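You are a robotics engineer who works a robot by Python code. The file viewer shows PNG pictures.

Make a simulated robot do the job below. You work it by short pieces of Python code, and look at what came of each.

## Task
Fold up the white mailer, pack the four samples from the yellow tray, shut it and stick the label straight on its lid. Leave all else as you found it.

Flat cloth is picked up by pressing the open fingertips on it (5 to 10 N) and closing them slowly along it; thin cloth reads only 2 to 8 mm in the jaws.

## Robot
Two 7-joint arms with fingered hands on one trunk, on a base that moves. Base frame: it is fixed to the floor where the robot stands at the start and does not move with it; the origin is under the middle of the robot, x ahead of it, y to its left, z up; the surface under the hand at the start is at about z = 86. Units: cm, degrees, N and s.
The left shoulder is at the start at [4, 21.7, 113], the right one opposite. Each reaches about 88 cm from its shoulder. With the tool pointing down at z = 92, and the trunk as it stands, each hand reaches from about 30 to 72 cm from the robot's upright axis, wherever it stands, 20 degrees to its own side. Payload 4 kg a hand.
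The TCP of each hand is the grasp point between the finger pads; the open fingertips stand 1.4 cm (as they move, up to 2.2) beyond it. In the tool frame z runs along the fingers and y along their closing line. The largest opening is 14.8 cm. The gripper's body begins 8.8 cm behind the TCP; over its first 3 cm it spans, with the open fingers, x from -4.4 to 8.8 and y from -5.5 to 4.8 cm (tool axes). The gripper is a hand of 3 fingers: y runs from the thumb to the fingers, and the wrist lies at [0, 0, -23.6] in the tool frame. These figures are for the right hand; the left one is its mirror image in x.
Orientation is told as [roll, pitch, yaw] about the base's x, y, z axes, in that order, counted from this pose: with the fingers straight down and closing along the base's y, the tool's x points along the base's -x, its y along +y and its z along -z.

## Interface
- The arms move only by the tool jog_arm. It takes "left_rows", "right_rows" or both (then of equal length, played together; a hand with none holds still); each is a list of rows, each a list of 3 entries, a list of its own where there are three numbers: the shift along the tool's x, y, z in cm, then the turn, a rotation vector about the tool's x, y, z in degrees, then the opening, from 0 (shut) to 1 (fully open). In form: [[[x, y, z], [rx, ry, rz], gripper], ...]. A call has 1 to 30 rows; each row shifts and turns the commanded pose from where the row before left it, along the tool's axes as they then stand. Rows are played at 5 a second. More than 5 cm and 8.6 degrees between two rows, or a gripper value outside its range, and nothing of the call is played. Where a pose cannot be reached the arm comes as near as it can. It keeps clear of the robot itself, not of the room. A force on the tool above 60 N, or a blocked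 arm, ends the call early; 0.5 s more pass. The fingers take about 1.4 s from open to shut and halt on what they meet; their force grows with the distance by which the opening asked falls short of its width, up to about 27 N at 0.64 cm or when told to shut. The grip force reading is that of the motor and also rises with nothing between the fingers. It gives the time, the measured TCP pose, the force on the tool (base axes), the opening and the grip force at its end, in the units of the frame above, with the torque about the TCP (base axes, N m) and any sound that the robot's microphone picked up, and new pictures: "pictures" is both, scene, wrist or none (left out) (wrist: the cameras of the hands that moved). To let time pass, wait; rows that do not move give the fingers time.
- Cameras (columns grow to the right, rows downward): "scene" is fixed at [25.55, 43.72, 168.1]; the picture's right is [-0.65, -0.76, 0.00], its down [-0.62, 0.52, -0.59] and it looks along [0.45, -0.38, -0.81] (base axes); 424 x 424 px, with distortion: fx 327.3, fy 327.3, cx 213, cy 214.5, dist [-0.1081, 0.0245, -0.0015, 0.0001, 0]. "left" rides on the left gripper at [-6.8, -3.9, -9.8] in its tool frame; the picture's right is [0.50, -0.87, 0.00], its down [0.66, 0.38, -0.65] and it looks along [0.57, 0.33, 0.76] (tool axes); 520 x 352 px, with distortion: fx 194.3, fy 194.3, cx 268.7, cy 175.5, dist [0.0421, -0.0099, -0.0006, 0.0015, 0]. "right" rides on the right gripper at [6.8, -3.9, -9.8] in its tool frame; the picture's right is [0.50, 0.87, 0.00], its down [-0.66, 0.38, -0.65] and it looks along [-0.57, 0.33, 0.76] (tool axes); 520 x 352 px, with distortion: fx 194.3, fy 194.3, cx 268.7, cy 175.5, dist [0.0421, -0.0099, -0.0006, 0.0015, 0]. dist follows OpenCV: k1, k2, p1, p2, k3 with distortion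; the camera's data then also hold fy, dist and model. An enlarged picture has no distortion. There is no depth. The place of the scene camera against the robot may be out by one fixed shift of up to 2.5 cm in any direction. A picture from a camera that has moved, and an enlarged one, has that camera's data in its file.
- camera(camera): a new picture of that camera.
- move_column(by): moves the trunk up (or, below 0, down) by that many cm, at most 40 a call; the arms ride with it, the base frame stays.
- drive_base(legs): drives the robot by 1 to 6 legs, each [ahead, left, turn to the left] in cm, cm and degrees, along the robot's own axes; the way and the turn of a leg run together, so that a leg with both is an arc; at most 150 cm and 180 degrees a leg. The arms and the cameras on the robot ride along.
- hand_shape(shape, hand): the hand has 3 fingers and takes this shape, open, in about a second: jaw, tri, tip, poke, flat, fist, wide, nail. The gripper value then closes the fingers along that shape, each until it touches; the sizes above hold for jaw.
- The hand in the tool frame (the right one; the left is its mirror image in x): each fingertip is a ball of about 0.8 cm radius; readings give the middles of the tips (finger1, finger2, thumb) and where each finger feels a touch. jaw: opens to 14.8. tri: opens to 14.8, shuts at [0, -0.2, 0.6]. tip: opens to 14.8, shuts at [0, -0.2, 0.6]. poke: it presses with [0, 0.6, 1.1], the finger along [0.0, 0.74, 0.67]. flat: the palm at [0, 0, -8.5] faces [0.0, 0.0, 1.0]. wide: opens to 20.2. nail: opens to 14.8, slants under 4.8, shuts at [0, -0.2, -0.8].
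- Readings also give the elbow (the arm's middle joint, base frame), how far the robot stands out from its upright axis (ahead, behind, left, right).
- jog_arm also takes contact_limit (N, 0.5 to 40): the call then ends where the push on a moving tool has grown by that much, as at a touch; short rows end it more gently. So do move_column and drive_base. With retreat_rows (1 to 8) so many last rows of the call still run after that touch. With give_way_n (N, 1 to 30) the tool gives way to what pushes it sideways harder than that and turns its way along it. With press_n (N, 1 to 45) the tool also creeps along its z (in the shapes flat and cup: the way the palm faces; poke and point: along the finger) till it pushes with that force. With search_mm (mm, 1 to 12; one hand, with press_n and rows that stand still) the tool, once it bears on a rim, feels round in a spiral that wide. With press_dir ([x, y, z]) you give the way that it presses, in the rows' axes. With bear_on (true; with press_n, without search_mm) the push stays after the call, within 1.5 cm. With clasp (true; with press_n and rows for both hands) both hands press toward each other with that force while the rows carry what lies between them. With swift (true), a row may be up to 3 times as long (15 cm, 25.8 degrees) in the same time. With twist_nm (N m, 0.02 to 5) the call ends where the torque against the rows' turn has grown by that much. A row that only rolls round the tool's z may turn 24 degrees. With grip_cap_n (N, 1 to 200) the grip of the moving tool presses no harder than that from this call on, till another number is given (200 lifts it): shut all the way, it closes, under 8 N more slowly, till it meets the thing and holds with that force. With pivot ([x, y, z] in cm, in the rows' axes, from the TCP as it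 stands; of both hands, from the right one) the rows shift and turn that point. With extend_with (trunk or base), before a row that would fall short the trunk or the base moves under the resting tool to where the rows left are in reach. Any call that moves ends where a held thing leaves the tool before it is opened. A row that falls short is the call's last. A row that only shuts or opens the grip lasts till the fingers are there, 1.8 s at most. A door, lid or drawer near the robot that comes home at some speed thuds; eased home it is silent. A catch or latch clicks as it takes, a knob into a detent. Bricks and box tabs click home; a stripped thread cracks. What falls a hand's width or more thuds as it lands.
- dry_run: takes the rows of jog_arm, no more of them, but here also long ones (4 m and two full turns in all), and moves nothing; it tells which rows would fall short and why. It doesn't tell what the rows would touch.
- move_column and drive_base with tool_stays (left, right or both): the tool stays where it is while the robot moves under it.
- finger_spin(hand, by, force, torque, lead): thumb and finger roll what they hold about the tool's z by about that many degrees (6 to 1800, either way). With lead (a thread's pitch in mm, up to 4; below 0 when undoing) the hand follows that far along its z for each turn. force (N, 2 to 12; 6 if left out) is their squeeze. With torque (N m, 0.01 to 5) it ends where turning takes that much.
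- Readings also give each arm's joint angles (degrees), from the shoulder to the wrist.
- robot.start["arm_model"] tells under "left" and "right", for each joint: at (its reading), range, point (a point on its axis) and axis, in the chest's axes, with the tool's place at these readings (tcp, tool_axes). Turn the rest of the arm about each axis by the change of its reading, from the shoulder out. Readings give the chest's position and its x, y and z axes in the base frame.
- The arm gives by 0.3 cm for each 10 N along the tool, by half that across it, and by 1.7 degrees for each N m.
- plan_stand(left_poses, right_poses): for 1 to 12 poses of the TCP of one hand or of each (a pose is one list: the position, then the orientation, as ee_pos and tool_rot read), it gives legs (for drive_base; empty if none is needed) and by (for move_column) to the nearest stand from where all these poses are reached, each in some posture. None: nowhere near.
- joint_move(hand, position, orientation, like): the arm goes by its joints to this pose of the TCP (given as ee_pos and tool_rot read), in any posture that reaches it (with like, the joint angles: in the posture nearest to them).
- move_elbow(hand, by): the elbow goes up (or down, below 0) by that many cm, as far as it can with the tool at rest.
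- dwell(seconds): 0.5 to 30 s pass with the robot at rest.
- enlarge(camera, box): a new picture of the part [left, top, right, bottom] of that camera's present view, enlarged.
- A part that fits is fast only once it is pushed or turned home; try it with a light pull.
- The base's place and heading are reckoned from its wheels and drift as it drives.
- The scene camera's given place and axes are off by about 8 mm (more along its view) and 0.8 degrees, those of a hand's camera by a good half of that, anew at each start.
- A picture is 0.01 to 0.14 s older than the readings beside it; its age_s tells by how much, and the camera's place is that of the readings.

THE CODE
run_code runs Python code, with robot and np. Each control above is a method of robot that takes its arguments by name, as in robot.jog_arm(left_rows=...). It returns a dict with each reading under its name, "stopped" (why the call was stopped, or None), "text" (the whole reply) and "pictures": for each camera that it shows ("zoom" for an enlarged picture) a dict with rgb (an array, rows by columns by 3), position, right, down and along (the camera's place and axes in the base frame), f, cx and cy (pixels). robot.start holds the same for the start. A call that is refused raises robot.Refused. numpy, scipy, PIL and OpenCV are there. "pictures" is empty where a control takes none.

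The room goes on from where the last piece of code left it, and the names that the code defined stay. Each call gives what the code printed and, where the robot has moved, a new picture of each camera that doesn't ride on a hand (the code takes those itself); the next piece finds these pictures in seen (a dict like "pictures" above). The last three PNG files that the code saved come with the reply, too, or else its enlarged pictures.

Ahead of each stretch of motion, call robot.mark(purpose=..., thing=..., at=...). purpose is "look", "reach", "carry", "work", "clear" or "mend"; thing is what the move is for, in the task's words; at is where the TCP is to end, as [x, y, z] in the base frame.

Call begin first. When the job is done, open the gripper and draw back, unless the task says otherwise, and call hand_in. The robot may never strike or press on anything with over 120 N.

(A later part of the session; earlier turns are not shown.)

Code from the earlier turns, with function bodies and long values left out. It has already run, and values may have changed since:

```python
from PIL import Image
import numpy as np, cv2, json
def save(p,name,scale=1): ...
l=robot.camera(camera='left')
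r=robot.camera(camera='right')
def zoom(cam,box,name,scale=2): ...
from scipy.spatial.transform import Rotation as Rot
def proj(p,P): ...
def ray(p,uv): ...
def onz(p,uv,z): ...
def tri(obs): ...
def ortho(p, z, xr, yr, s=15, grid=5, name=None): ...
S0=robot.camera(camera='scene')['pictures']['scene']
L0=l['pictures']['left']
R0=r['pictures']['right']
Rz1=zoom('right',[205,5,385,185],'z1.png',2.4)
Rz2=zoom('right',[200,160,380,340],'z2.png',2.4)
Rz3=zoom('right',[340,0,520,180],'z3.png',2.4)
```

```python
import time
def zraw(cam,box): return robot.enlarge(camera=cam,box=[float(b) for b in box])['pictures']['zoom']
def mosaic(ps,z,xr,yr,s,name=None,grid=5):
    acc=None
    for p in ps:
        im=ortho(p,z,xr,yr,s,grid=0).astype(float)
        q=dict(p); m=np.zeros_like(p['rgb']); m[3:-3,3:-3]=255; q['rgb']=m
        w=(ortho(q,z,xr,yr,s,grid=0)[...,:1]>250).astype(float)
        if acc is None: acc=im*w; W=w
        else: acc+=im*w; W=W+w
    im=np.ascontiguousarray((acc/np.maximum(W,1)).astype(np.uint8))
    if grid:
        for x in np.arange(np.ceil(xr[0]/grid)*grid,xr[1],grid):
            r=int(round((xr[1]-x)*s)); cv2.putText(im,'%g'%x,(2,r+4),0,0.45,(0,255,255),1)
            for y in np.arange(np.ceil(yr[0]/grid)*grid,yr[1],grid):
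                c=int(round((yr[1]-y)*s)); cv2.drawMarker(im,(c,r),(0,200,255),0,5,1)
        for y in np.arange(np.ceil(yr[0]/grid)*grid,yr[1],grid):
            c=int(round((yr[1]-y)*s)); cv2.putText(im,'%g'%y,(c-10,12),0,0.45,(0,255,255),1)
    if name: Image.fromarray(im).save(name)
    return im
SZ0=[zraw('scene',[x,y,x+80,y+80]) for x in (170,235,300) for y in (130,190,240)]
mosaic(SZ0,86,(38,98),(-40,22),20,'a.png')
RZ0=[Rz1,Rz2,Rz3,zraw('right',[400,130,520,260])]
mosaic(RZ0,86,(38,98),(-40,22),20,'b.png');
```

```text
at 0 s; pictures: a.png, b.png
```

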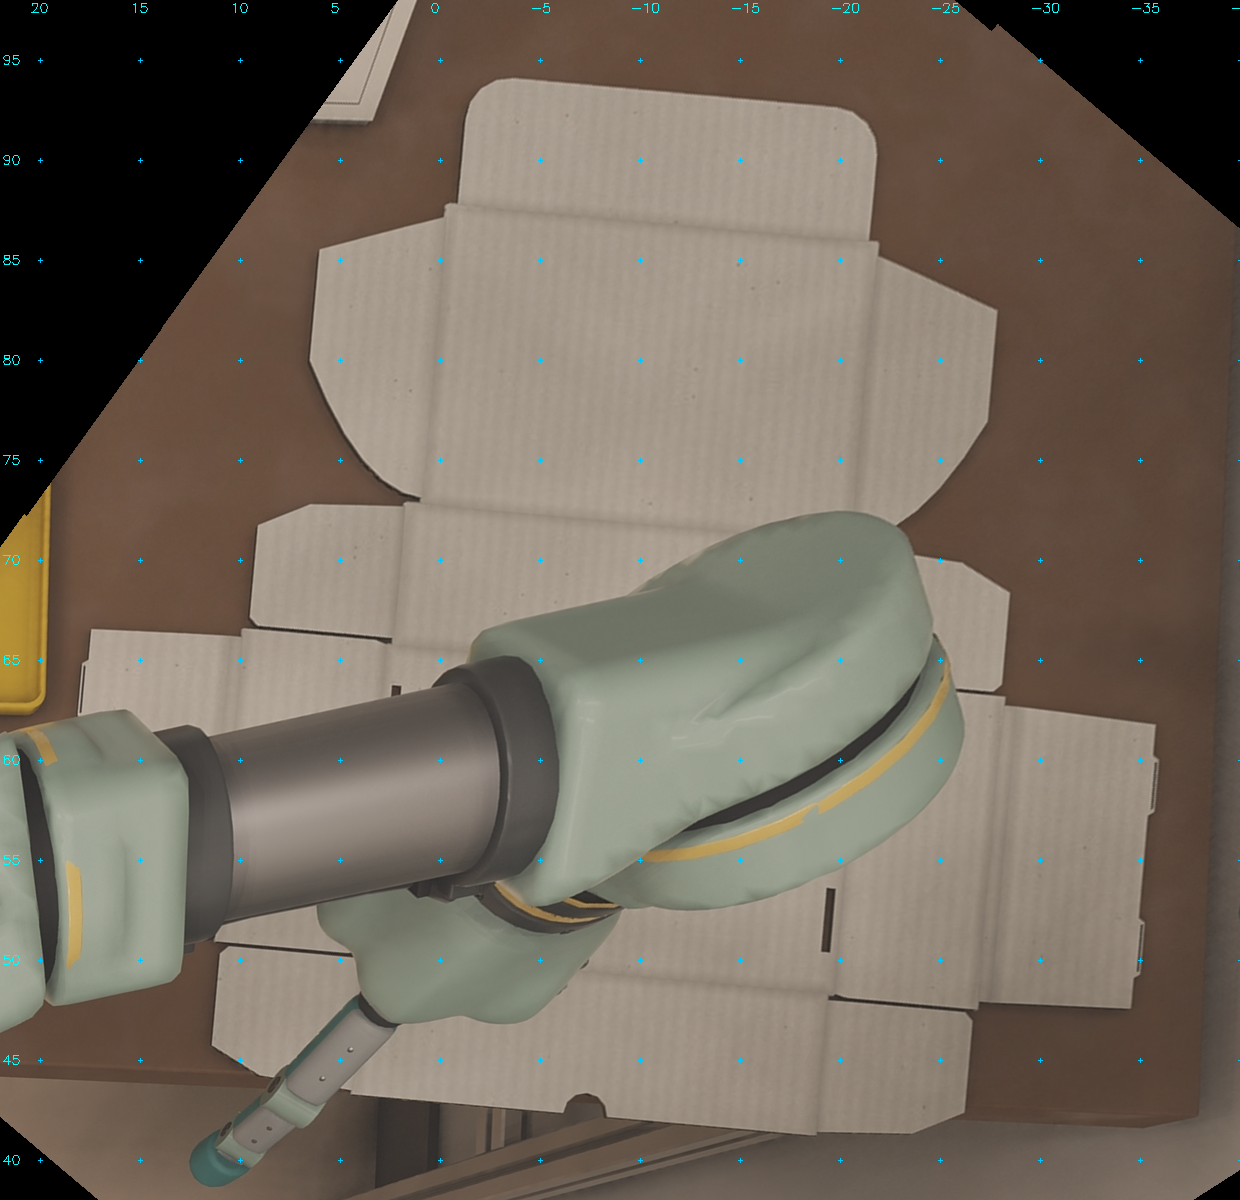

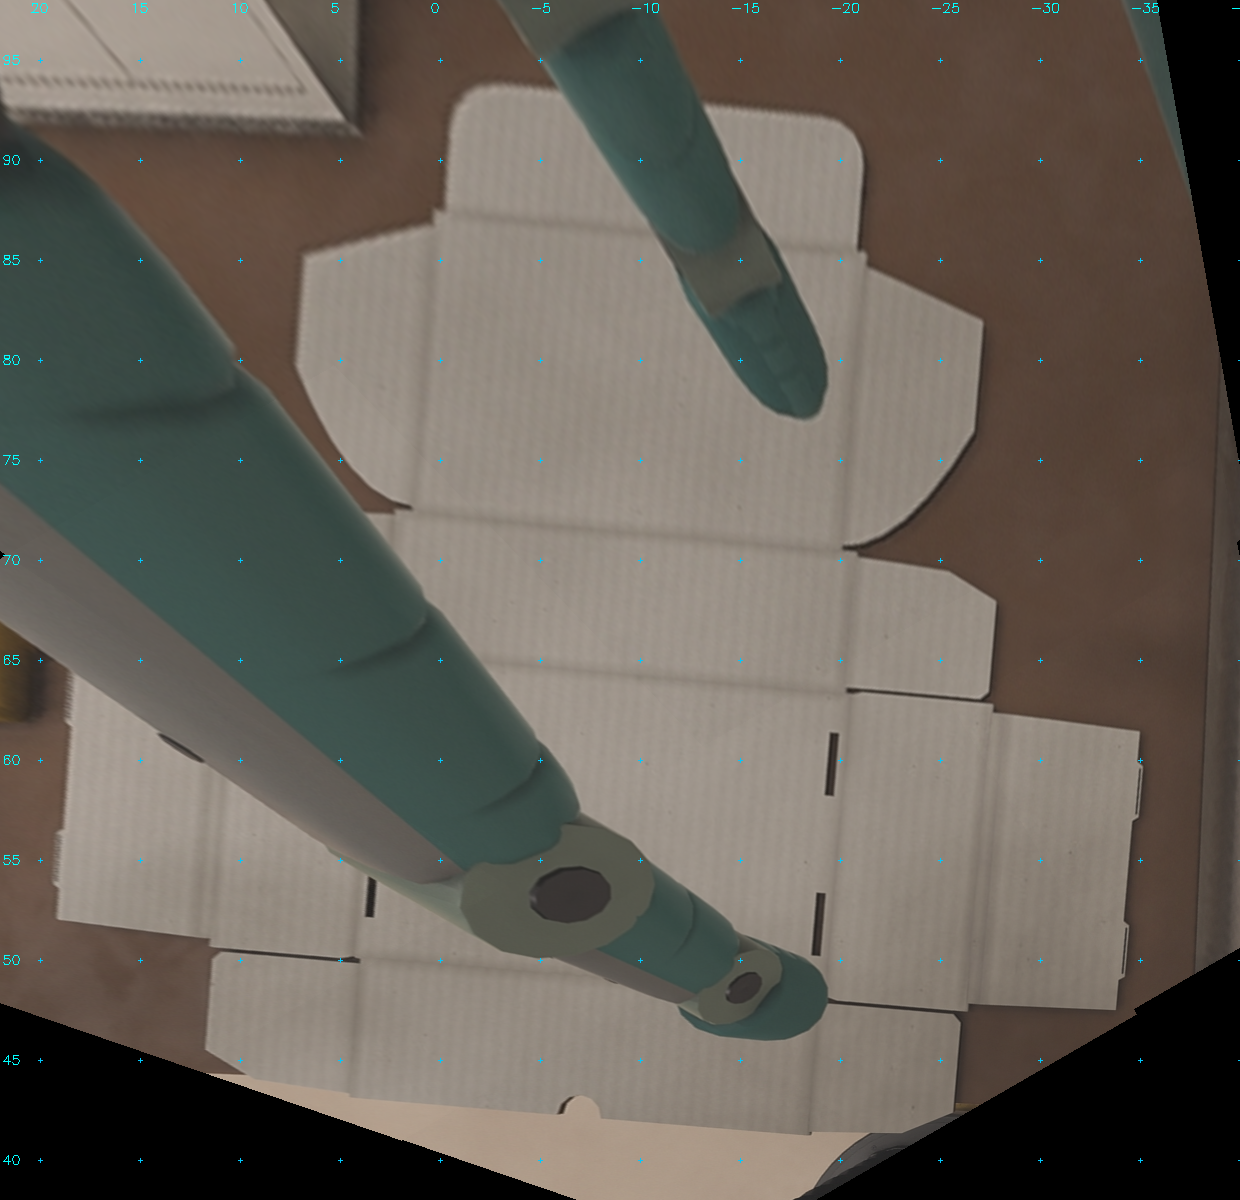

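```python
zoom('scene',[300,60,424,184],'z1.png',2.4)
zoom('scene',[240,225,380,365],'z2.png',2.4)
zoom('left',[0,30,200,230],'z3.png',2.2);
```

```text
at 0 s; pictures: z1.png, z2.png, z3.png
```

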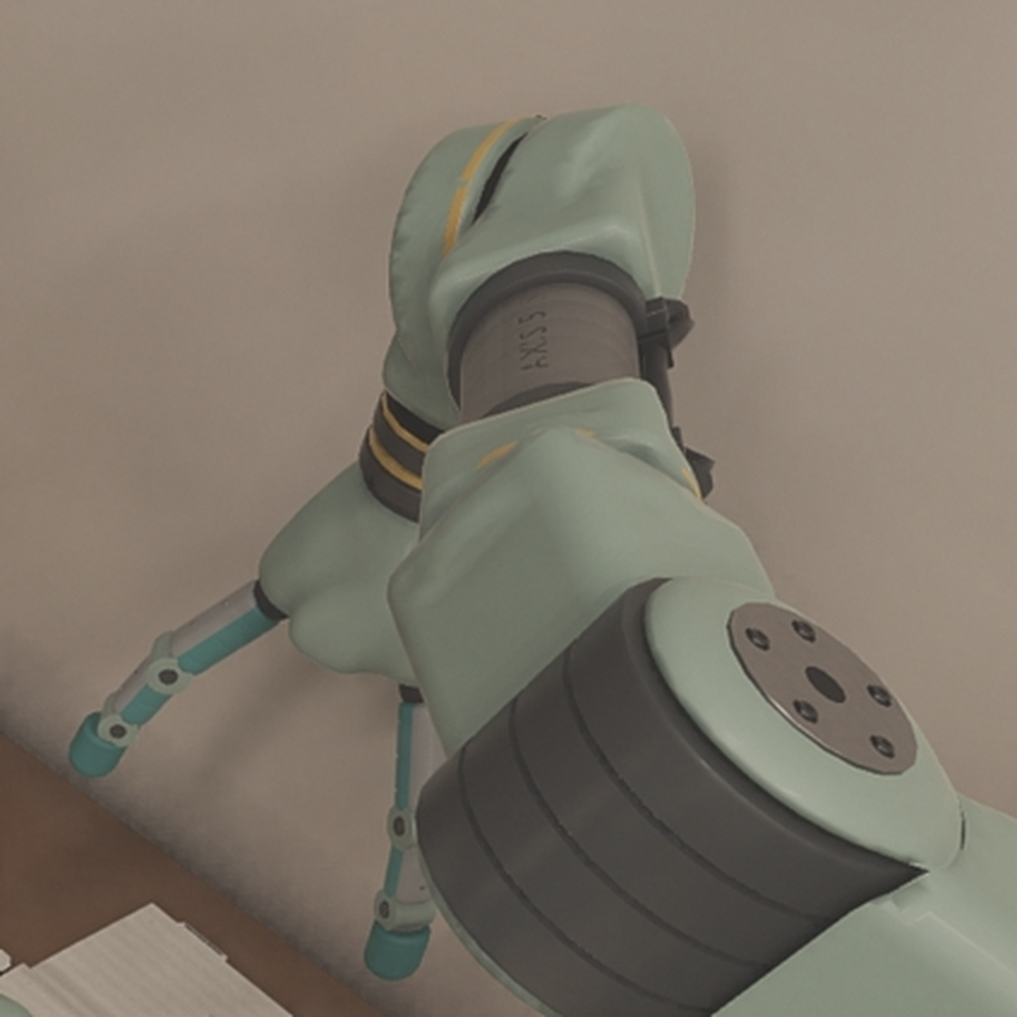

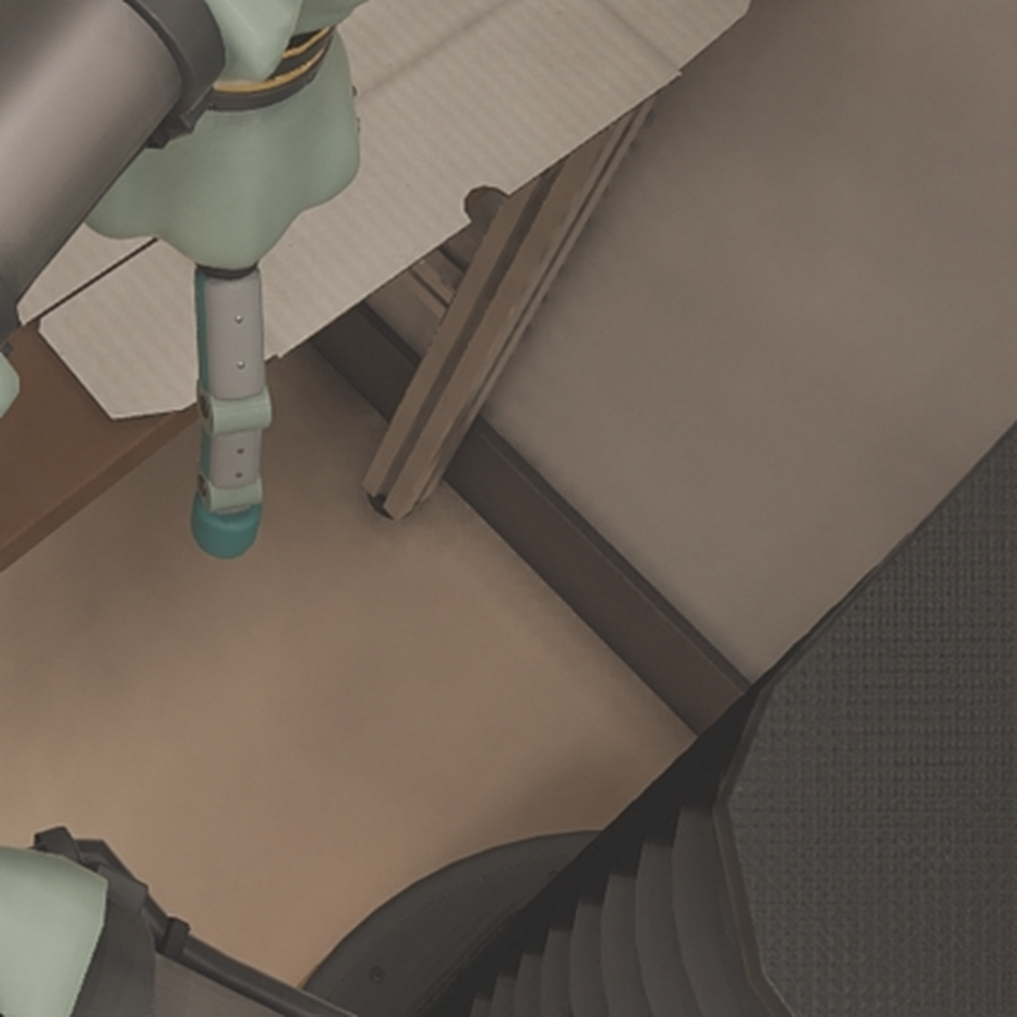

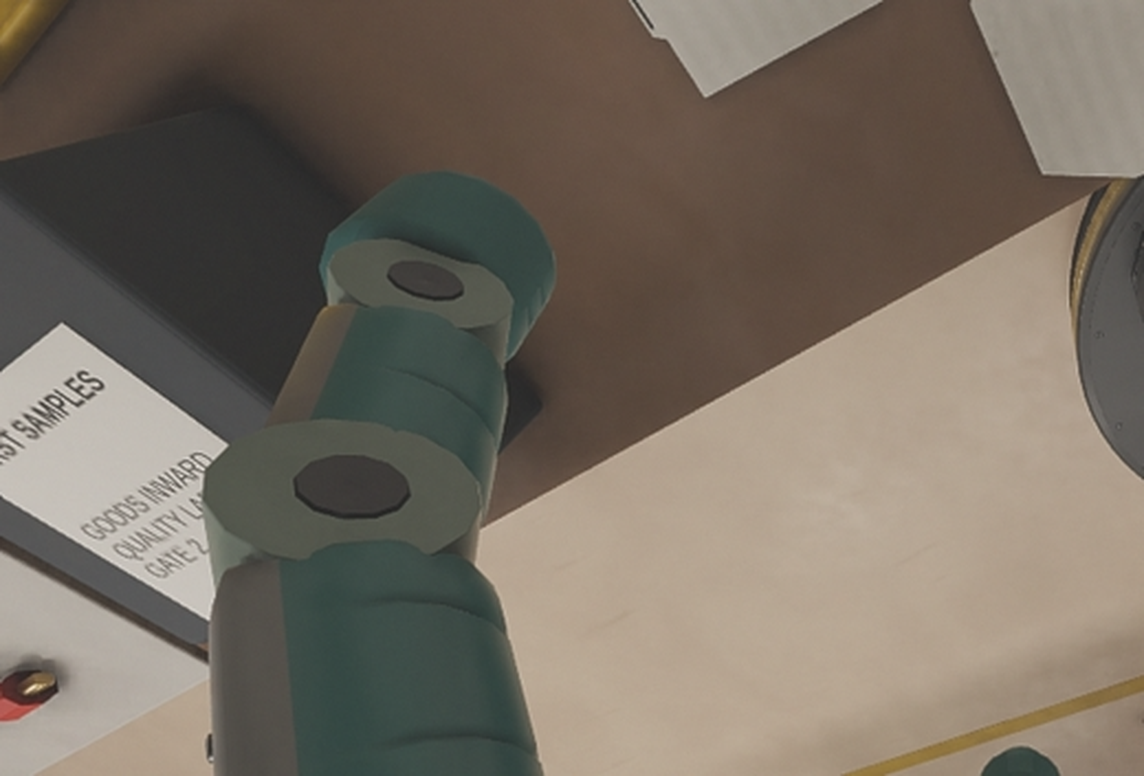

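```python
pz=zraw('scene',[240,225,380,365])
def Z(p,u,v,s): return (p,((u+0.5)/s-0.5,(v+0.5)/s-0.5))
for uv in [(320,350),(500,535),(695,738)]:
    print('floor',onz(*Z(pz,*uv,2.4),0).round(1))
for uv in [(440,860),(520,835),(590,832),(320,965)]:
    print('base rim',onz(*Z(pz,*uv,2.4),25).round(1))
print('leg',onz(*Z(pz,385,515,2.4),0).round(1))
R0m=np.diag([-1.,1,-1])
def RPY(r,p,y): return Rot.from_euler('xyz',[r,p,y],degrees=True).as_matrix()@R0m
def toRPY(R): return Rot.from_matrix(R@R0m.T).as_euler('xyz',degrees=True)
# finger joints of the right hand, in its radial plane
pz1=zraw('scene',[300,60,424,184])
Pr=np.array(robot.start['right_ee_pos']);Rr=RPY(*robot.start['right_tool_rot'])
def inplane(p,uv,P,R,ang):
    o,d=ray(p,uv); o=R.T@(o-P); d=R.T@d
    e=np.array([np.cos(np.radians(ang)),np.sin(np.radians(ang)),0]); n=np.cross(e,[0,0,1])
    X=o-d*(o@n)/(d@n); return np.round([X@e,X[2]],2)
for uv in [(268,600),(165,668),(113,722),(93,755)]:
    print(inplane(*Z(pz1,*uv,2.4),Pr,Rr,150))
for t in robot.start['right_fingertips']:
    print(proj(pz1,Pr+Rr@np.array(t))*2.4)
Pl=np.array(robot.start['left_ee_pos']);Rl=RPY(*robot.start['left_tool_rot'])
for t in robot.start['left_fingertips']:
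    print(proj(pz,Pl+Rl@np.array(t))*2.4)
# fingers in the wrist camera
for t in robot.start['right_fingertips']:
    print(proj(R0,Pr+Rr@np.array(t))*2)
for uv in [(533,470),(533,493),(533,553)]:
    o,d=ray(R0,(uv[0]/2,uv[1]/2)); print(inplane(R0,(uv[0]/2,uv[1]/2),Pr,Rr,270))
for uv in [(262,212),(250,240),(233,345)]:
    print(inplane(R0,(uv[0]/2,uv[1]/2),Pr,Rr,30),inplane(R0,(uv[0]/2,uv[1]/2),Pr,Rr,270))
```

```text
floor [ 60.3 -39.6   0. ]
floor [ 40.6 -38.6   0. ]
floor [ 21.3 -37.5   0. ]
base rim [27.5 -7.6 25. ]
base rim [ 25.3 -12.4  25. ]
base rim [ 22.6 -15.9  25. ]
base rim [28.2  2.4 25. ]
leg [ 47.5 -33.    0. ]
[ 4.94 -9.39]
[ 7.65 -5.36]
[ 8.87 -2.24]
[ 9.2  -0.39]
[403.43595318 976.64099647]
[112.22434668 778.27914929]
[439.58500422 733.89794069]
[-58.25622412 237.46159439]
[248.8267653  547.54040833]
[343.95803992 174.04633533]
[823.38698981 199.46839248]
[543.83973671 462.80472597]
[274.95972532 197.64442226]
[ 0.48 -5.08]
[ 0.47 -5.62]
[ 0.46 -6.8 ]
[ 580.97 -725.27] [ 8.13 -0.31]
[-271.29  294.6 ] [ 7.8  -1.51]
[-35.94  20.9 ] [ 6.61 -4.46]
at 0 s; pictures: 028_zoom.png, 029_zoom.png
```

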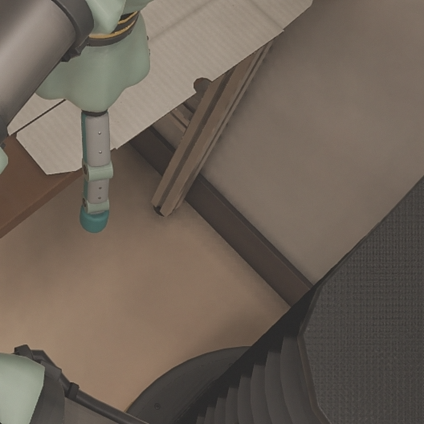

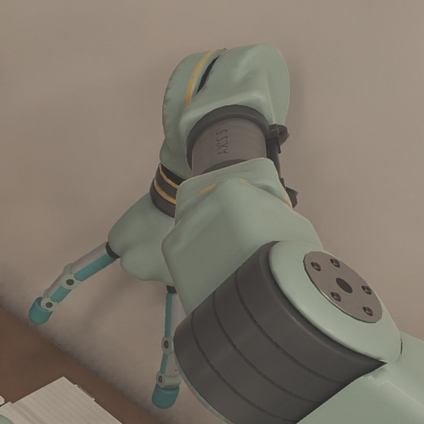

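```python
from scipy.spatial.transform import Slerp
from scipy.optimize import least_squares
ST=dict(robot.start)
def upd(r):
    for k,v in r.items():
        if k not in('pictures','text'): ST[k]=v
    return r
def pose(h): return np.array(ST[h+'_ee_pos'],float),RPY(*ST[h+'_tool_rot'])
AM=robot.start['arm_model']
def fk(h,q,chest=None):
    m=AM[h]; T=np.eye(4); pts=[]
    for i in range(7):
        a=np.array(m['axis'][i]);a=a/np.linalg.norm(a);p=np.array(m['point'][i])
        pts.append(T[:3,:3]@p+T[:3,3])
        R=Rot.from_rotvec(a*np.radians(q[i]-m['at'][i])).as_matrix()
        Ti=np.eye(4);Ti[:3,:3]=R;Ti[:3,3]=p-R@p;T=T@Ti
    P=T[:3,:3]@np.array(m['tcp'])+T[:3,3]; R=T[:3,:3]@np.array(m['tool_axes']).T
    c=np.array(ST['chest position'] if chest is None else chest); C=np.array(ST['chest axes']).T
    return C@P+c, C@R, np.array([C@p+c for p in pts])
for h in('left','right'):
    P,R,pts=fk(h,ST[h+'_joint angles']); print(P.round(2),toRPY(R).round(1),pts.round(1).tolist())
def rows_from(poses,P0,R0):
    rows=[];P,R=P0,R0
    for (Pn,Rn,g) in poses:
        rows.append([(R.T@(Pn-P)).round(4).tolist(),np.degrees(Rot.from_matrix(R.T@Rn).as_rotvec()).round(4).tolist(),float(np.clip(g,0,1))])
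        P,R=Pn,Rn
    return rows
P,R=pose('right')
d=robot.dry_run(right_rows=rows_from([(np.array([54,-12,95.]),RPY(0,-25,60),0.5)],P,R))
print(d)
```

```text
[ 42.89  12.87 101.52] [-0.  -0.3  0.1] [[4.0, 14.6, 112.9], [4.0, 21.7, 112.9], [12.8, 27.7, 115.3], [34.9, 39.4, 121.4], [39.3, 31.3, 123.1], [42.8, 12.9, 125.1], [42.8, 12.9, 119.6]]
[ 53.75 -31.21 100.52] [-0.1 -0.3  0. ] [[4.0, -14.6, 112.9], [4.0, -21.7, 112.9], [13.2, -17.2, 116.8], [36.1, -9.5, 125.6], [43.3, -15.5, 125.9], [53.6, -31.2, 124.1], [53.7, -31.2, 118.6]]
{'stopped': None, 'text': "right hand would fall short: row 1 (row 1: the arm would meet the robot's body; short by 11.3 cm and 37.0 degrees; another posture of the arm reaches the last pose; with extend_with the robot looks for a place from which the rows are in reach)\nright fingertips at the last pose, as now bent (base frame): [[47.3, -15.5, 91.7], [53.7, -4.3, 97.7], [61.2, -16.1, 94.7]]", 'right hand would fall short': "row 1 (row 1: the arm would meet the robot's body; short by 11.3 cm and 37.0 degrees; another posture of the arm reaches the last pose; with extend_with the robot looks for a place from which the rows are in reach)", 'right fingertips at the last pose, as now bent (base frame)': [[47.3, -15.5, 91.7], [53.7, -4.3, 97.7], [61.2, -16.1, 94.7]], 'pictures': {}}
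at 0 s; pictures: scene
```

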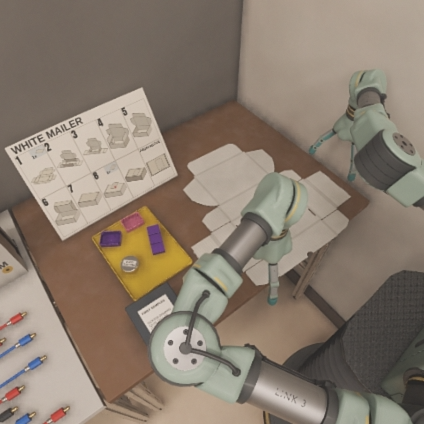

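```python
def ik(h,P,R,q0,chest=None,elbow=None,w=0.002):
    lo,hi=np.array(AM[h]['range']).T
    q0=np.clip(np.array(q0,float),lo+1e-3,hi-1e-3)
    def f(q):
        p,r,pts=fk(h,q,chest)
        e=[p-P,np.degrees(Rot.from_matrix(r@R.T).as_rotvec())*0.3,(q-q0)*w]
        if elbow is not None: e.append((pts[3]-elbow)*0.03)
        return np.concatenate(e)
    s=least_squares(f,q0,bounds=(lo,hi),xtol=1e-6,ftol=1e-6,max_nfev=60)
    return s.x,float(np.linalg.norm(s.fun[:6]))
def lean(az,ang,yaw):
    # wrist leans toward azimuth az by ang; yaw as the tool's turn about vertical before leaning
    a=np.radians(az); ax=np.array([-np.sin(a),np.cos(a),0])
    return Rot.from_rotvec(ax*np.radians(ang)).as_matrix()@RPY(0,0,yaw)
def family(h,P,R,chest=None,q0=None):
    c=np.array(ST['chest position'] if chest is None else chest)
    sh=c+np.array([3.45,21.65 if h=='left' else -21.7,0.1]); W=P-23.6*R[:,2]
    u=(W-sh);D=np.linalg.norm(u);u/=D
    up=np.array([0,0,1.])-u[2]*u;up/=np.linalg.norm(up); out=np.cross(up,u)*(1 if h=='left' else -1)
    a=(36.5**2-27.8**2+D*D)/(2*D); rr=np.sqrt(max(36.5**2-a*a,1))
    q=np.array(ST[h+'_joint angles'] if q0 is None else q0,float)
    print(h,'D',round(D,1),'wrist',W.round(1))
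    for sw in (-45,-20,0,20,45,70,90,115,140,165):
        E=sh+a*u+rr*(np.cos(np.radians(sw))*up+np.sin(np.radians(sw))*out)
        q,e=ik(h,P,R,q,chest,elbow=E,w=1e-4)
        print(sw,q.round(0),round(e,2),fk(h,q,chest)[2][3].round(0))
family('right',np.array([49,-9,87.5]),lean(180,28,-30))
family('right',np.array([54,-9,87.5]),lean(180,28,-30))
family('left',np.array([73,3,86.5]),lean(115,20,-35))
```

```text
right D 36.5 wrist [ 37.9  -9.  108.3]
-45 [119. -23. 147. 119.  88.  80.  -6.] 10.44 [ 35.  -9. 128.]
-20 [119. -23. 147. 119.  88.  80.  -6.] 10.44 [ 35.  -9. 128.]
0 [119. -23. 147. 119.  88.  80.  -6.] 10.44 [ 35.  -9. 128.]
20 [119. -23. 147. 119.  88.  80.  -6.] 10.44 [ 35.  -9. 128.]
45 [119. -23. 147. 119.  88.  80.  -6.] 10.44 [ 35.  -9. 128.]
70 [119. -23. 147. 119.  88.  80.  -6.] 10.44 [ 35.  -9. 128.]
90 [119. -23. 147. 119.  88.  80.  -6.] 10.44 [ 35.  -9. 128.]
115 [119. -23. 147. 119.  88.  80.  -6.] 10.44 [ 35.  -9. 128.]
140 [119. -23. 147. 119.  88.  80.  -6.] 10.44 [ 35.  -9. 127.]
165 [119. -23. 147. 119.  88.  80.  -6.] 10.44 [ 35.  -9. 127.]
right D 41.2 wrist [ 42.9  -9.  108.3]
-45 [118. -23. 147. 103.  81.  70.  17.] 9.62 [ 35.  -9. 127.]
-20 [118. -23. 147. 103.  81.  70.  17.] 9.62 [ 35.  -9. 127.]
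0 [118. -23. 147. 103.  81.  70.  17.] 9.62 [ 35.  -9. 127.]
20 [118. -23. 147. 103.  81.  70.  17.] 9.62 [ 35.  -9. 127.]
45 [118. -23. 147. 103.  81.  70.  17.] 9.62 [ 35.  -9. 127.]
70 [118. -23. 147. 103.  81.  70.  17.] 9.62 [ 35.  -9. 127.]
90 [118. -23. 147. 103.  81.  70.  17.] 9.62 [ 35.  -9. 127.]
115 [118. -23. 147. 103.  81.  70.  17.] 9.62 [ 35.  -9. 127.]
140 [118. -23. 147. 103.  81.  70.  17.] 9.62 [ 35.  -9. 127.]
165 [118. -23. 147. 103.  81.  70.  17.] 9.62 [ 35.  -9. 127.]
left D 66.7 wrist [ 69.6  10.3 108.7]
-45 [  86.   -5.  -96.   11.  -94.   82. -135.] 1.3 [ 40.  15. 110.]
-20 [  86.   -5.  -96.   11.  -94.   82. -135.] 1.3 [ 40.  15. 110.]
0 [  86.   -5.  -96.   11.  -94.   82. -135.] 1.3 [ 40.  15. 110.]
20 [  86.   -5.  -96.   11.  -94.   82. -135.] 1.3 [ 40.  15. 110.]
45 [  86.   -5.  -96.   11.  -94.   82. -135.] 1.3 [ 40.  15. 110.]
70 [  86.   -5.  -96.   11.  -94.   82. -135.] 1.3 [ 40.  15. 110.]
90 [  86.   -5.  -96.   11.  -94.   82. -135.] 1.3 [ 40.  15. 110.]
115 [  86.   -5.  -96.   11.  -94.   82. -135.] 1.3 [ 40.  15. 110.]
140 [  86.   -5.  -96.   11.  -94.   82. -135.] 1.3 [ 40.  15. 110.]
165 [  86.   -5.  -96.   11.  -94.   82. -135.] 1.3 [ 40.  15. 110.]
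at 0 s; pictures: none, as the robot has not moved
```

```python
def family(h,P,R,chest):
    lo,hi=np.array(AM[h]['range']).T
    c=np.array(chest,float); sh=c+np.array([3.45,21.65 if h=='left' else -21.7,0.1]); W=P-23.6*R[:,2]
    print(h,'P',P,'D',round(np.linalg.norm(W-sh),1),'wrist',W.round(1))
    for j3 in (-135,-110,-85,-60,-30,0,30,70,110):
        best=None
        for q0 in ([70,10,j3,90,j3*1.0,100,0],[90,0,j3,60,-j3*0.5,90,-90],[40,20,j3,100,j3,110,90]):
            def f(x):
                q=np.insert(x,2,j3);p,r,_=fk(h,q,c)
                return np.concatenate([p-P,np.degrees(Rot.from_matrix(r@R.T).as_rotvec())*0.3])
            l6,h6=np.delete(lo,2),np.delete(hi,2); l6[4]=0
            s=least_squares(f,np.clip(np.delete(np.array(q0,float),2),l6+1,h6-1),bounds=(l6,h6),max_nfev=40)
            if s.cost<0.01: best=np.insert(s.x,2,j3);break
        if best is not None: print('  ',best.round(0),fk(h,best,c)[2][3].round(0))
ch=[10.5,10,124.8]
t0=time.time()
family('right',np.array([54.5,-9,87.5]),lean(180,28,-30),ch)
family('right',np.array([57,-13,87.5]),lean(-90,15,-30),ch)
family('left',np.array([77,3,86.5]),lean(125,20,-35),ch)
family('left',np.array([58,3,99]),lean(90,50,60),ch)
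family('left',np.array([42.5,-2,85]),lean(120,25,60),ch)
print(time.time()-t0)
```

```text
right P [54.5 -9.  87.5] D 33.9 wrist [ 43.4  -9.  108.3]
   [ 18.  26. -30. 129. 147. 135. 110.] [ 27. -26.  94.]
   [  9.  -7.   0. 129. 117. 143.  59.] [23. -7. 90.]
right P [ 57.  -13.   87.5] D 46.1 wrist [ 57.  -19.1 110.3]
   [ 100.   43. -135.  101.  -88.   46.  153.] [ 42. -35. 128.]
   [  85.   50. -110.  101. -105.   65.  151.] [ 39. -38. 121.]
   [  68.   51.  -85.  101. -119.   82.  144.] [ 37. -38. 116.]
   [  51.   48.  -60.  101. -135.  100.  134.] [ 36. -37. 110.]
left P [77.   3.  86.5] D 64.5 wrist [ 72.4   9.6 108.7]
   [  80.  -15. -135.   17.  -56.   61. -119.] [ 48.  20. 117.]
   [  77.  -13. -110.   17.  -85.   65. -117.] [ 48.  21. 116.]
   [  74.  -13.  -85.   17. -112.   70. -118.] [ 48.  21. 115.]
   [  71.  -14.  -60.   17. -139.   75. -121.] [ 47.  20. 115.]
   [  73.  -19.  -30.    5. -164.   72. -128.] [ 47.  18. 117.]
   [  69.  -23.   30.   14.  135.   79. -135.] [ 47.  19. 115.]
   [  74.  -22.   70.    5.   99.   71. -132.] [ 48.  21. 116.]
   [  75.  -22.  110.    5.   61.   69. -132.] [ 47.  21. 115.]
left P [58  3 99] D 46.6 wrist [ 58.   21.1 114.2]
   [ 105.   17. -135.  100.    7.   15.  -45.] [ 49.  40. 132.]
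   [  90.   26. -110.  100.  -70.   28.   14.] [ 48.  45. 124.]
   [ 73.  28. -85. 100. -97.  50.  18.] [ 46.  46. 115.]
   [  56.   24.  -60.  100. -117.   74.   10.] [ 44.  44. 107.]
   [  40.    8.  -30.  100. -148.  110.  -12.] [39. 35. 99.]
left P [42.5 -2.  85. ] D 39.0 wrist [ 37.5   6.6 106.4]
   [  95.  -11. -135.  118. -159.   54.  114.] [ 49.  23. 126.]
   [  71.    5. -110.  118. -163.   82.   71.] [ 48.  32. 112.]
7.45867919921875
at 0 s; pictures: none, as the robot has not moved
```

```python
def _rv(a,t):
    K=np.array([[0,-a[2],a[1]],[a[2],0,-a[0]],[-a[1],a[0],0]]); return np.eye(3)+np.sin(t)*K+(1-np.cos(t))*K@K
_A={h:[np.array(a)/np.linalg.norm(a) for a in AM[h]['axis']] for h in AM}
def fk(h,q,chest=None):
    m=AM[h]; Rm=np.eye(3);t=np.zeros(3); pts=[]
    for i in range(7):
        p=np.array(m['point'][i]); pts.append(Rm@p+t)
        R=_rv(_A[h][i],np.radians(q[i]-m['at'][i])); t=t+Rm@(p-R@p); Rm=Rm@R
    P=Rm@np.array(m['tcp'])+t; R=Rm@np.array(m['tool_axes']).T
    if chest is None: c=np.array(ST['chest position']); C=np.array(ST['chest axes']).T
    else: c=np.array(chest[:3],float); C=_rv([0,0,1],np.radians(chest[3] if len(chest)>3 else 0))
    return C@P+c, C@R, np.array(pts)@C.T+c
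CH=[12.5,14,124.8,-10]
q0=np.array(ST['right_joint angles'])
for E in ([28,-15,95],[28,-22,97],[28,-8,95]):
    q2,e=ik('right',np.array([56,-9,93.]),lean(180,28,-30),[30,10,-10,110,0,-100,-90],CH,elbow=np.array(E,float),w=1e-4)
    print(q2.round(0),round(e,2),fk('right',q2,CH)[2][3].round(0))
q2,e=ik('right',np.array([56,-9,93.]),lean(180,28,-30),[30,10,-10,110,0,-100,-90],CH,elbow=np.array([28,-17,95.]),w=1e-4)
def seg(qa,qb,n=11):
    F=[fk('right',qa+(qb-qa)*t,CH) for t in np.linspace(0,1,n)]
    P=np.array([f[0] for f in F]);W=np.array([f[2][5] for f in F]);E=np.array([f[2][3] for f in F])
    d=P[-1]-P[0]; t=np.clip((P-P[0])@d/(d@d+1e-9),0,1); dev=np.linalg.norm(P-P[0]-t[:,None]*d,axis=1).max()
    return P,W,E,dev,min(P[0,2],P[-1,2])-P[:,2].min()
def cost(q1):
    c=0
    for qa,qb in((q0,q1),(q1,q2)):
        P,W,E,dev,sink=seg(qa,qb)
        c+=np.linalg.norm(np.diff(P,axis=0),axis=1).sum()+0.05*np.linalg.norm(qb-qa)
        c+=10*(max(0,dev-16)+max(0,sink-2)+np.maximum(0,-31-P[:,1]).sum()+np.maximum(0,-29-W[:,1]).sum()+np.maximum(0,P[:,1]-2).sum()+np.maximum(0,92.9-P[:,2]).sum()+np.maximum(0,96-W[:,2]).sum()+np.maximum(0,P[:,0]-92).sum())
    return c
from scipy.optimize import minimize
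lo,hi=np.array(AM['right']['range']).T
res=[]
for s in ([45,-10,20,60,110,10,-45],[60,-15,40,50,100,40,-45],[40,-10,10,70,60,-20,-45]):
    m=minimize(cost,np.array(s,float),method='Powell',bounds=list(zip(lo+1,hi-3)),options=dict(maxfev=1500,xtol=0.5,ftol=1e-3))
    m=minimize(cost,m.x,method='Nelder-Mead',bounds=list(zip(lo+1,hi-3)),options=dict(maxfev=800))
    res.append((m.fun,m.x)); print(round(m.fun,1),m.x.round(0))
q1=min(res,key=lambda r:r[0])[1]
for qa,qb in((q0,q1),(q1,q2)):
    P,W,E,dev,sink=seg(qa,qb,7); print(P.round(0).tolist(),'\n',W.round(0).tolist(),'\n',E.round(0).tolist(),dev,sink)
```

```text
[  19.  -16.    3.  128.   62. -164.   -6.] 0.1 [28. -0. 93.]
[  19.  -16.    3.  128.   62. -164.   -5.] 0.16 [28. -1. 93.]
[  20.  -17.    4.  128.   61. -164.   -7.] 0.05 [28. -0. 93.]
190.6 [113. -22.  63.  19. 127.  15.   1.]
148.6 [112. -21.  93.  26.  52.  44.  -1.]
103.7 [ 72. -21.  89.   9. -18.  93.  -1.]
[[60.0, -26.0, 113.0], [61.0, -28.0, 111.0], [63.0, -30.0, 110.0], [66.0, -31.0, 108.0], [70.0, -30.0, 106.0], [75.0, -27.0, 104.0], [78.0, -21.0, 100.0]] 
 [[59.0, -26.0, 136.0], [65.0, -24.0, 134.0], [70.0, -20.0, 130.0], [73.0, -16.0, 125.0], [75.0, -11.0, 119.0], [75.0, -5.0, 113.0], [73.0, 1.0, 107.0]] 
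 [[46.0, -2.0, 138.0], [47.0, -2.0, 134.0], [48.0, -3.0, 130.0], [48.0, -3.0, 126.0], [48.0, -3.0, 122.0], [48.0, -3.0, 118.0], [47.0, -3.0, 114.0]] 6.441384058587775 0.0
[[78.0, -21.0, 100.0], [83.0, -29.0, 97.0], [85.0, -31.0, 96.0], [85.0, -26.0, 96.0], [79.0, -16.0, 96.0], [68.0, -9.0, 94.0], [56.0, -9.0, 93.0]] 
 [[73.0, 1.0, 107.0], [71.0, -9.0, 100.0], [67.0, -16.0, 99.0], [63.0, -20.0, 102.0], [58.0, -19.0, 106.0], [52.0, -15.0, 110.0], [45.0, -9.0, 114.0]] 
 [[47.0, -3.0, 114.0], [45.0, -4.0, 110.0], [43.0, -3.0, 106.0], [40.0, -3.0, 102.0], [37.0, -2.0, 98.0], [33.0, -2.0, 95.0], [28.0, -1.0, 93.0]] 12.850103420845832 0.0
at 0 s; pictures: none, as the robot has not moved
```

```python
def family(h,P,R,chest,j3s=(-135,-110,-85,-60,-40,-20,0,20,45,70,110)):
    lo,hi=np.array(AM[h]['range']).T
    sh=fk(h,AM[h]['at'],chest)[2][1]; W=P-23.6*R[:,2]
    print(h,'P',P,'D',round(np.linalg.norm(W-sh),1),'wrist',W.round(1))
    for j3 in j3s:
        best=None
        j5=(117-j3+180)%360-180
        for q0 in ([50,0,j3,80,j5,120,0],[70,10,j3,60,-j5*0.5,90,-90],[40,0,j3,100,j5,90,110]):
            def f(x):
                q=np.insert(x,2,j3);p,r,_=fk(h,q,chest)
                return np.concatenate([p-P,np.degrees(Rot.from_matrix(r@R.T).as_rotvec())*0.3])
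            l6,h6=np.delete(lo,2),np.delete(hi,2); l6[4]=0
            s=least_squares(f,np.clip(np.delete(np.array(q0,float),2),l6+1,h6-1),bounds=(l6,h6),max_nfev=40)
            if s.cost<0.01: best=np.insert(s.x,2,j3);break
        if best is not None: print('  ',best.round(0),fk(h,best,chest)[2][3].round(0))
CH=[14.5,12,130.8,-8]
family('right',np.array([54.5,-9,87.5]),lean(180,28,-30),CH)
family('right',np.array([57,-13,87.5]),lean(-90,15,-30),CH)
family('right',np.array([57,-22,92.5]),lean(-90,40,-30),CH)
family('left',np.array([77,3,86.5]),lean(125,20,-35),CH)
family('left',np.array([58,3,99]),lean(90,50,60),CH)
family('left',np.array([42.5,-2,85]),lean(100,25,60),CH)
family('left',np.array([57,2,87.5]),lean(90,10,0),CH)
```

```text
right P [54.5 -9.  87.5] D 36.4 wrist [ 43.4  -9.  108.3]
   [ 15.  28. -40. 124. 157. 114. 123.] [ 24. -27.  99.]
   [  5.  11. -20. 124. 144. 120.  95.] [ 20. -17.  95.]
   [  1. -12.   0. 124. 132. 119.  66.] [20. -3. 95.]
right P [ 57.  -13.   87.5] D 47.8 wrist [ 57.  -19.1 110.3]
   [  91.   35. -135.   96.  -89.   40.  152.] [ 43. -34. 130.]
   [  77.   43. -110.   96. -108.   61.  148.] [ 39. -36. 123.]
   [  61.   44.  -85.   96. -124.   79.  140.] [ 36. -36. 117.]
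right P [ 57.  -22.   92.5] D 54.1 wrist [ 57.  -37.2 110.6]
   [  90.   50. -135.   78.  -39.   58.   82.] [ 36. -40. 129.]
   [  77.   55. -110.   78.  -62.   66.   92.] [ 33. -41. 125.]
   [ 63.  56. -85.  78. -80.  77.  96.] [ 31. -41. 121.]
   [ 77.  -8. 110.  78.  54. 135. -12.] [ 50. -13. 122.]
left P [77.   3.  86.5] D 60.7 wrist [ 72.4   9.6 108.7]
   [  83.    0. -135.   51.  -71.   37.  -84.] [ 56.  26. 125.]
   [  75.    5. -110.   51. -102.   52.  -82.] [ 56.  29. 121.]
   [  65.    7.  -85.   51. -128.   66.  -90.] [ 54.  30. 116.]
   [  56.    4.  -60.   51. -152.   80. -101.] [ 52.  28. 112.]
   [  45.  -16.    0.   51.  151.   97. -136.] [ 46.  19. 108.]
left P [58  3 99] D 42.4 wrist [ 58.   21.1 114.2]
   [  97.   25. -135.  110.  133.    3. -172.] [ 56.  42. 133.]
   [  80.   34. -110.  110. -108.   22.   49.] [ 54.  47. 125.]
   [  63.   36.  -85.  110. -115.   44.   35.] [ 51.  48. 117.]
   [  45.   32.  -60.  110. -126.   66.   21.] [ 47.  46. 109.]
   [  33.   22.  -40.  110. -139.   87.    6.] [ 43.  42. 103.]
   [  24.    7.  -20.  110. -161.  114.  -17.] [39. 34. 99.]
   [ 20. -13.   0. 110. 160. 148. -57.] [35. 23. 99.]
left P [42.5 -2.  85. ] D 40.3 wrist [ 40.8   7.8 106.4]
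   [  1.  -7. -40. 115. 146. 123. -22.] [23. 26. 95.]
left P [57.   2.  87.5] D 49.3 wrist [ 57.    6.1 110.7]
   [  92.    0. -135.   92. -102.   41.   -0.] [ 57.  26. 130.]
   [  76.   10. -110.   92. -125.   69.  -14.] [ 56.  32. 122.]
   [  59.   13.  -85.   92. -148.   95.  -32.] [ 53.  34. 113.]
   [ 30.  -3. -40.  92. 152. 139. -87.] [ 41.  27. 101.]
   [  22.  -17.  -20.   92.  119.  150. -119.] [ 35.  19. 100.]
at 0 s; pictures: none, as the robot has not moved
```

```python
CH=[13.5,10,129.8,-6]
for yaw in (-30,):
    family('left',np.array([42.5,-2,85]),lean(90,25,yaw),CH,(-140,-120,-100,-80))
    family('left',np.array([42.5,-2,85]),lean(90,50,yaw),CH,(-140,-120,-100,-80))
    family('left',np.array([42.5,-2,85]),lean(120,35,yaw),CH,(-140,-120,-100,-80))
    family('left',np.array([44,9,90]),lean(120,20,yaw),CH,(-140,-120,-100,-80))
family('right',np.array([58,-13,87.5]),lean(180,10,-30),CH,(-40,-20,0,20,45,70))
family('right',np.array([58,-13,87.5]),lean(-135,20,-30),CH,(-40,-20,0,20,45,70))
family('right',np.array([42,-13,85.5]),lean(180,15,-30),CH,(-40,-20,0,20,45,70))
family('right',np.array([66,-16,90.5]),lean(-90,30,-30),CH,(-40,-20,0,20,45,70))
family('right',np.array([55,-9,87.5]),lean(180,28,-30),CH,(-40,-20,0,20,45,70))
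family('left',np.array([77,3,86.5]),lean(125,20,-35),CH,(-120,-100,-80))
```

```text
left P [42.5 -2.  85. ] D 40.4 wrist [ 42.5   8.  106.4]
   [  88.   -3. -140.  115. -162.   39.   32.] [ 55.  23. 126.]
   [  72.   10. -120.  115. -154.   57.   -5.] [ 54.  31. 118.]
   [  56.   15. -100.  115. -158.   76.  -30.] [ 49.  35. 109.]
left P [42.5 -2.  85. ] D 40.7 wrist [ 42.5  16.1 100.2]
   [  47.   28. -100.  114. -161.   37.  -22.] [ 45.  43. 107.]
   [  32.   28.  -80.  114. -152.   49.  -48.] [ 39.  44. 102.]
left P [42.5 -2.  85. ] D 37.2 wrist [ 35.7   9.7 104.3]
   [ 27.  17. -80. 122. 163.  94. -54.] [37. 37. 98.]
left P [44  9 90] D 31.2 wrist [ 40.   16.  112.2]
right P [ 58.  -13.   87.5] D 43.7 wrist [ 53.9 -13.  110.7]
   [ 23.  13. -20. 107. 137. 150.  78.] [ 30. -21.  98.]
   [ 19.  -6.   0. 107. 106. 158.  44.] [ 30. -10.  97.]
right P [ 58.  -13.   87.5] D 43.2 wrist [ 52.3 -18.7 109.7]
   [ 17.   5.   0. 108. 145. 144.  66.] [ 28. -17.  96.]
   [ 20. -14.  20. 108. 113. 155.  31.] [31. -6. 97.]
right P [ 42.  -13.   85.5] D 30.3 wrist [ 35.9 -13.  108.3]
   [  7.  38. -40. 137. 158. 128. 123.] [ 18. -33. 100.]
   [ -4.  21. -20. 137. 138. 142.  90.] [ 14. -24.  95.]
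   [ -9.  -4.   0. 137. 116. 150.  50.] [13. -9. 93.]
right P [ 66.  -16.   90.5] D 57.0 wrist [ 66.  -27.8 110.9]
   [ 40.  12.   0.  68. 163. 145.  62.] [ 39. -22. 105.]
   [ 60. -17.  70.  68.  81. 146.  13.] [ 47.  -7. 113.]
right P [55.  -9.  87.5] D 36.5 wrist [ 43.9  -9.  108.3]
   [ 17.  25. -40. 124. 154. 119. 122.] [ 25. -27.  98.]
   [  6.   8. -20. 124. 139. 124.  93.] [ 21. -17.  94.]
   [  2. -15.   0. 124. 128. 121.  65.] [20. -3. 95.]
left P [77.   3.  86.5] D 61.2 wrist [ 72.4   9.6 108.7]
   [  79.    3. -120.   49.  -87.   47.  -88.] [ 55.  27. 122.]
   [  72.    6. -100.   49. -110.   58.  -90.] [ 54.  28. 118.]
   [  65.    6.  -80.   49. -130.   70.  -96.] [ 53.  28. 115.]
at 0 s; pictures: none, as the robot has not moved
```

```python
from scipy.interpolate import PchipInterpolator
from scipy.spatial.transform import RotationSpline
G={'left':1.0,'right':1.0}
CMD={}   # commanded pose, kept only while in contact
def brief(r,hs=('left','right')):
    print('t',r.get('t'),'stopped:',r.get('stopped'))
    for h in hs:
        print(' ',h,ST[h+'_ee_pos'],ST[h+'_tool_rot'],'F',ST[h+'_ft_force'],'gap',ST[h+'_finger_gap'],'grip',ST[h+'_grasp_force'],'q',ST[h+'_joint angles'],'elbow',ST[h+'_elbow'])
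    known=('ee_pos','tool_rot','ft_force','torque:','finger_gap','grasp_force','_shape','fingertips:','joint angles','_elbow','trunk travel','robot x','stands out','chest ','t: ')
    for ln in r['text'].split('\n'):
        if not any(k in ln[:32] for k in known) or 'touch' in ln or 'mean' in ln: print('  >',ln)
def path(h,way,step=3.0,astep=6.5,n=None,start=None,ease=True):
    # way: list of (P,R,g); smooth path from the present pose through them
    P0,Ra=pose(h) if start is None else start[:2]
    W=[(P0,Ra,G[h] if start is None or len(start)<3 else start[2])]+[(np.array(p,float),R,g) for p,R,g in way]
    d=[max(np.linalg.norm(b[0]-a[0])/step,np.degrees(Rot.from_matrix(a[1].T@b[1]).magnitude())/astep,abs(b[2]-a[2])/0.2,1e-3) for a,b in zip(W,W[1:])]
    s=np.concatenate([[0],np.cumsum(d)])
    if n is None: n=int(np.ceil(s[-1]*(1.2 if ease else 1)))+(1 if ease else 0)
    u=np.linspace(0,1,n+1)[1:]
    if ease: u=u-0.35*np.sin(2*np.pi*u)/(2*np.pi)
    t=np.clip(u*s[-1],0,s[-1])
    Pp=PchipInterpolator(s,np.array([w[0] for w in W]))(t)
    Rr=Slerp(s,Rot.from_matrix([w[1] for w in W]))(t).as_matrix()
    gg=np.interp(t,s,[w[2] for w in W])
    return list(zip(Pp,Rr,gg))
def play(left=None,right=None,dry=False,start={},show=True,**kw):
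    n=max(len(left or []),len(right or [])); a={}
    for h,p in(('left',left),('right',right)):
        if p:
            p=list(p)+[p[-1]]*(n-len(p)); a[h+'_rows']=rows_from(p,*(start[h] if h in start else pose(h)))
    if dry:
        if n>30:
            a={h+'_rows':rows_from([(list(p)+[p[-1]]*n)[i] for i in np.linspace(0,n-1,30).round().astype(int)],*pose(h)) for h,p in(('left',left),('right',right)) if p}
        r=robot.dry_run(**a); print(r['text']); return r
    for i in range(0,n,30):
        r=upd(robot.jog_arm(**{k:v[i:i+30] for k,v in a.items()},**kw))
        for k,v in a.items(): G[k[:-5]]=v[i:i+30][-1][2]
        if r['stopped']: break
    if show: brief(r,[k[:-5] for k in a])
    return r
P,R=pose('right')
robot.mark(purpose='reach',thing='white mailer',at=[56,-9,93])
p=path('right',[(P+[0,2.5,0],R,0.2)])
play(right=p,dry=True)
r=play(right=p)
r=upd(robot.move_column(by=14,tool_stays='both')); brief(r); print(ST['chest position'])
```

```text
every row is in reach
right fingertips at the last pose, as now bent (base frame): [[47.0, -24.6, 99.7], [61.2, -24.6, 99.7], [54.1, -36.9, 99.7]]
t 3.3 stopped: None
  right [54.17, -28.63, 100.35] [-0.2, 0.1, 0.0] F [-0.3, 0.2, -0.7] gap 2.88 grip 0.1 q [126.1, -20.4, 131.4, 86.6, 28.7, 82.4, 19.7] elbow [33.46, -11.02, 131.96]
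  > right joints allow a turn about the tool's z of: [0.0, -200.0]
t 6.1 stopped: None
  left [43.35, 13.04, 101.21] [-0.2, 0.2, 0.0] F [0.8, -0.5, 0.6] gap 14.79 grip 0.1 q [88.9, 34.6, -92.5, 116.0, -125.9, 106.0, -42.1] elbow [35.77, 40.0, 126.46]
  right [54.17, -28.73, 100.22] [-0.2, 0.1, 0.0] F [-0.2, -0.2, 0.0] gap 2.95 grip 0.0 q [112.1, -20.2, 134.1, 89.7, 46.8, 66.4, 18.2] elbow [37.32, -11.45, 138.3]
[0.51, 0.02, 126.92]
at 6 s; pictures: scene
```

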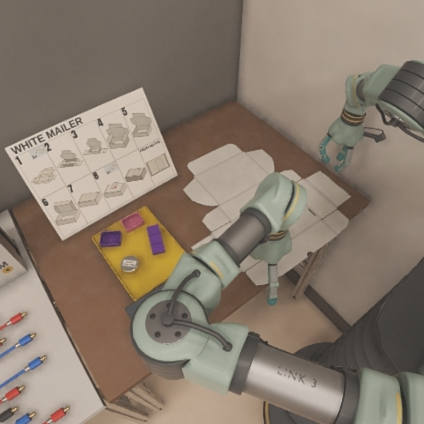

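```python
robot.mark(purpose='reach',thing='white mailer',at=[59,-25,100])
r=upd(robot.drive_base(legs=[[8,8.3,-5]])); brief(r); print(ST['robot x, y, heading'],ST['chest position'],ST['chest axes'])
print({k:v for k,v in r['pictures']['scene'].items() if k!='rgb'})
def cam(c): return robot.camera(camera=c)['pictures'][c]
L1=cam('left');R1=cam('right'); save(L1,'l.png',2); save(R1,'r.png',2)
```

```text
t 8.1 stopped: None
  left [52.74, 16.78, 101.21] [-0.2, 0.2, -5.4] F [-0.3, 0.6, -0.2] gap 14.79 grip 0.0 q [89.0, 34.6, -92.4, 116.3, -125.9, 106.1, -41.9] elbow [47.82, 44.79, 126.21]
  right [59.35, -25.63, 100.31] [-0.2, 0.0, -5.3] F [0.8, -0.1, -0.5] gap 2.95 grip 0.0 q [112.4, -20.2, 134.1, 90.1, 46.9, 66.3, 17.9] elbow [44.3, -6.27, 138.6]
[8.34, 8.26, -5.6] [9.03, 8.07, 127.06] [[0.9955, -0.0951, -0.0043], [0.0951, 0.9955, 0.0], [0.0043, -0.0004, 1.0]]
{'position': array([ 25.54,  43.72, 168.1 ]), 'right': array([-0.6454, -0.7639,  0.    ]), 'down': array([-0.6167,  0.521 , -0.5901]), 'along': array([ 0.4507, -0.3808, -0.8073]), 'f': 327.3, 'cx': 213.0, 'cy': 214.5, 'fy': 327.3, 'dist': array([-1.081e-01,  2.450e-02, -1.500e-03,  1.000e-04,  0.000e+00]), 'model': 'radial', 'age_s': 0.024}
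at 8 s; pictures: scene, l.png, r.png
```

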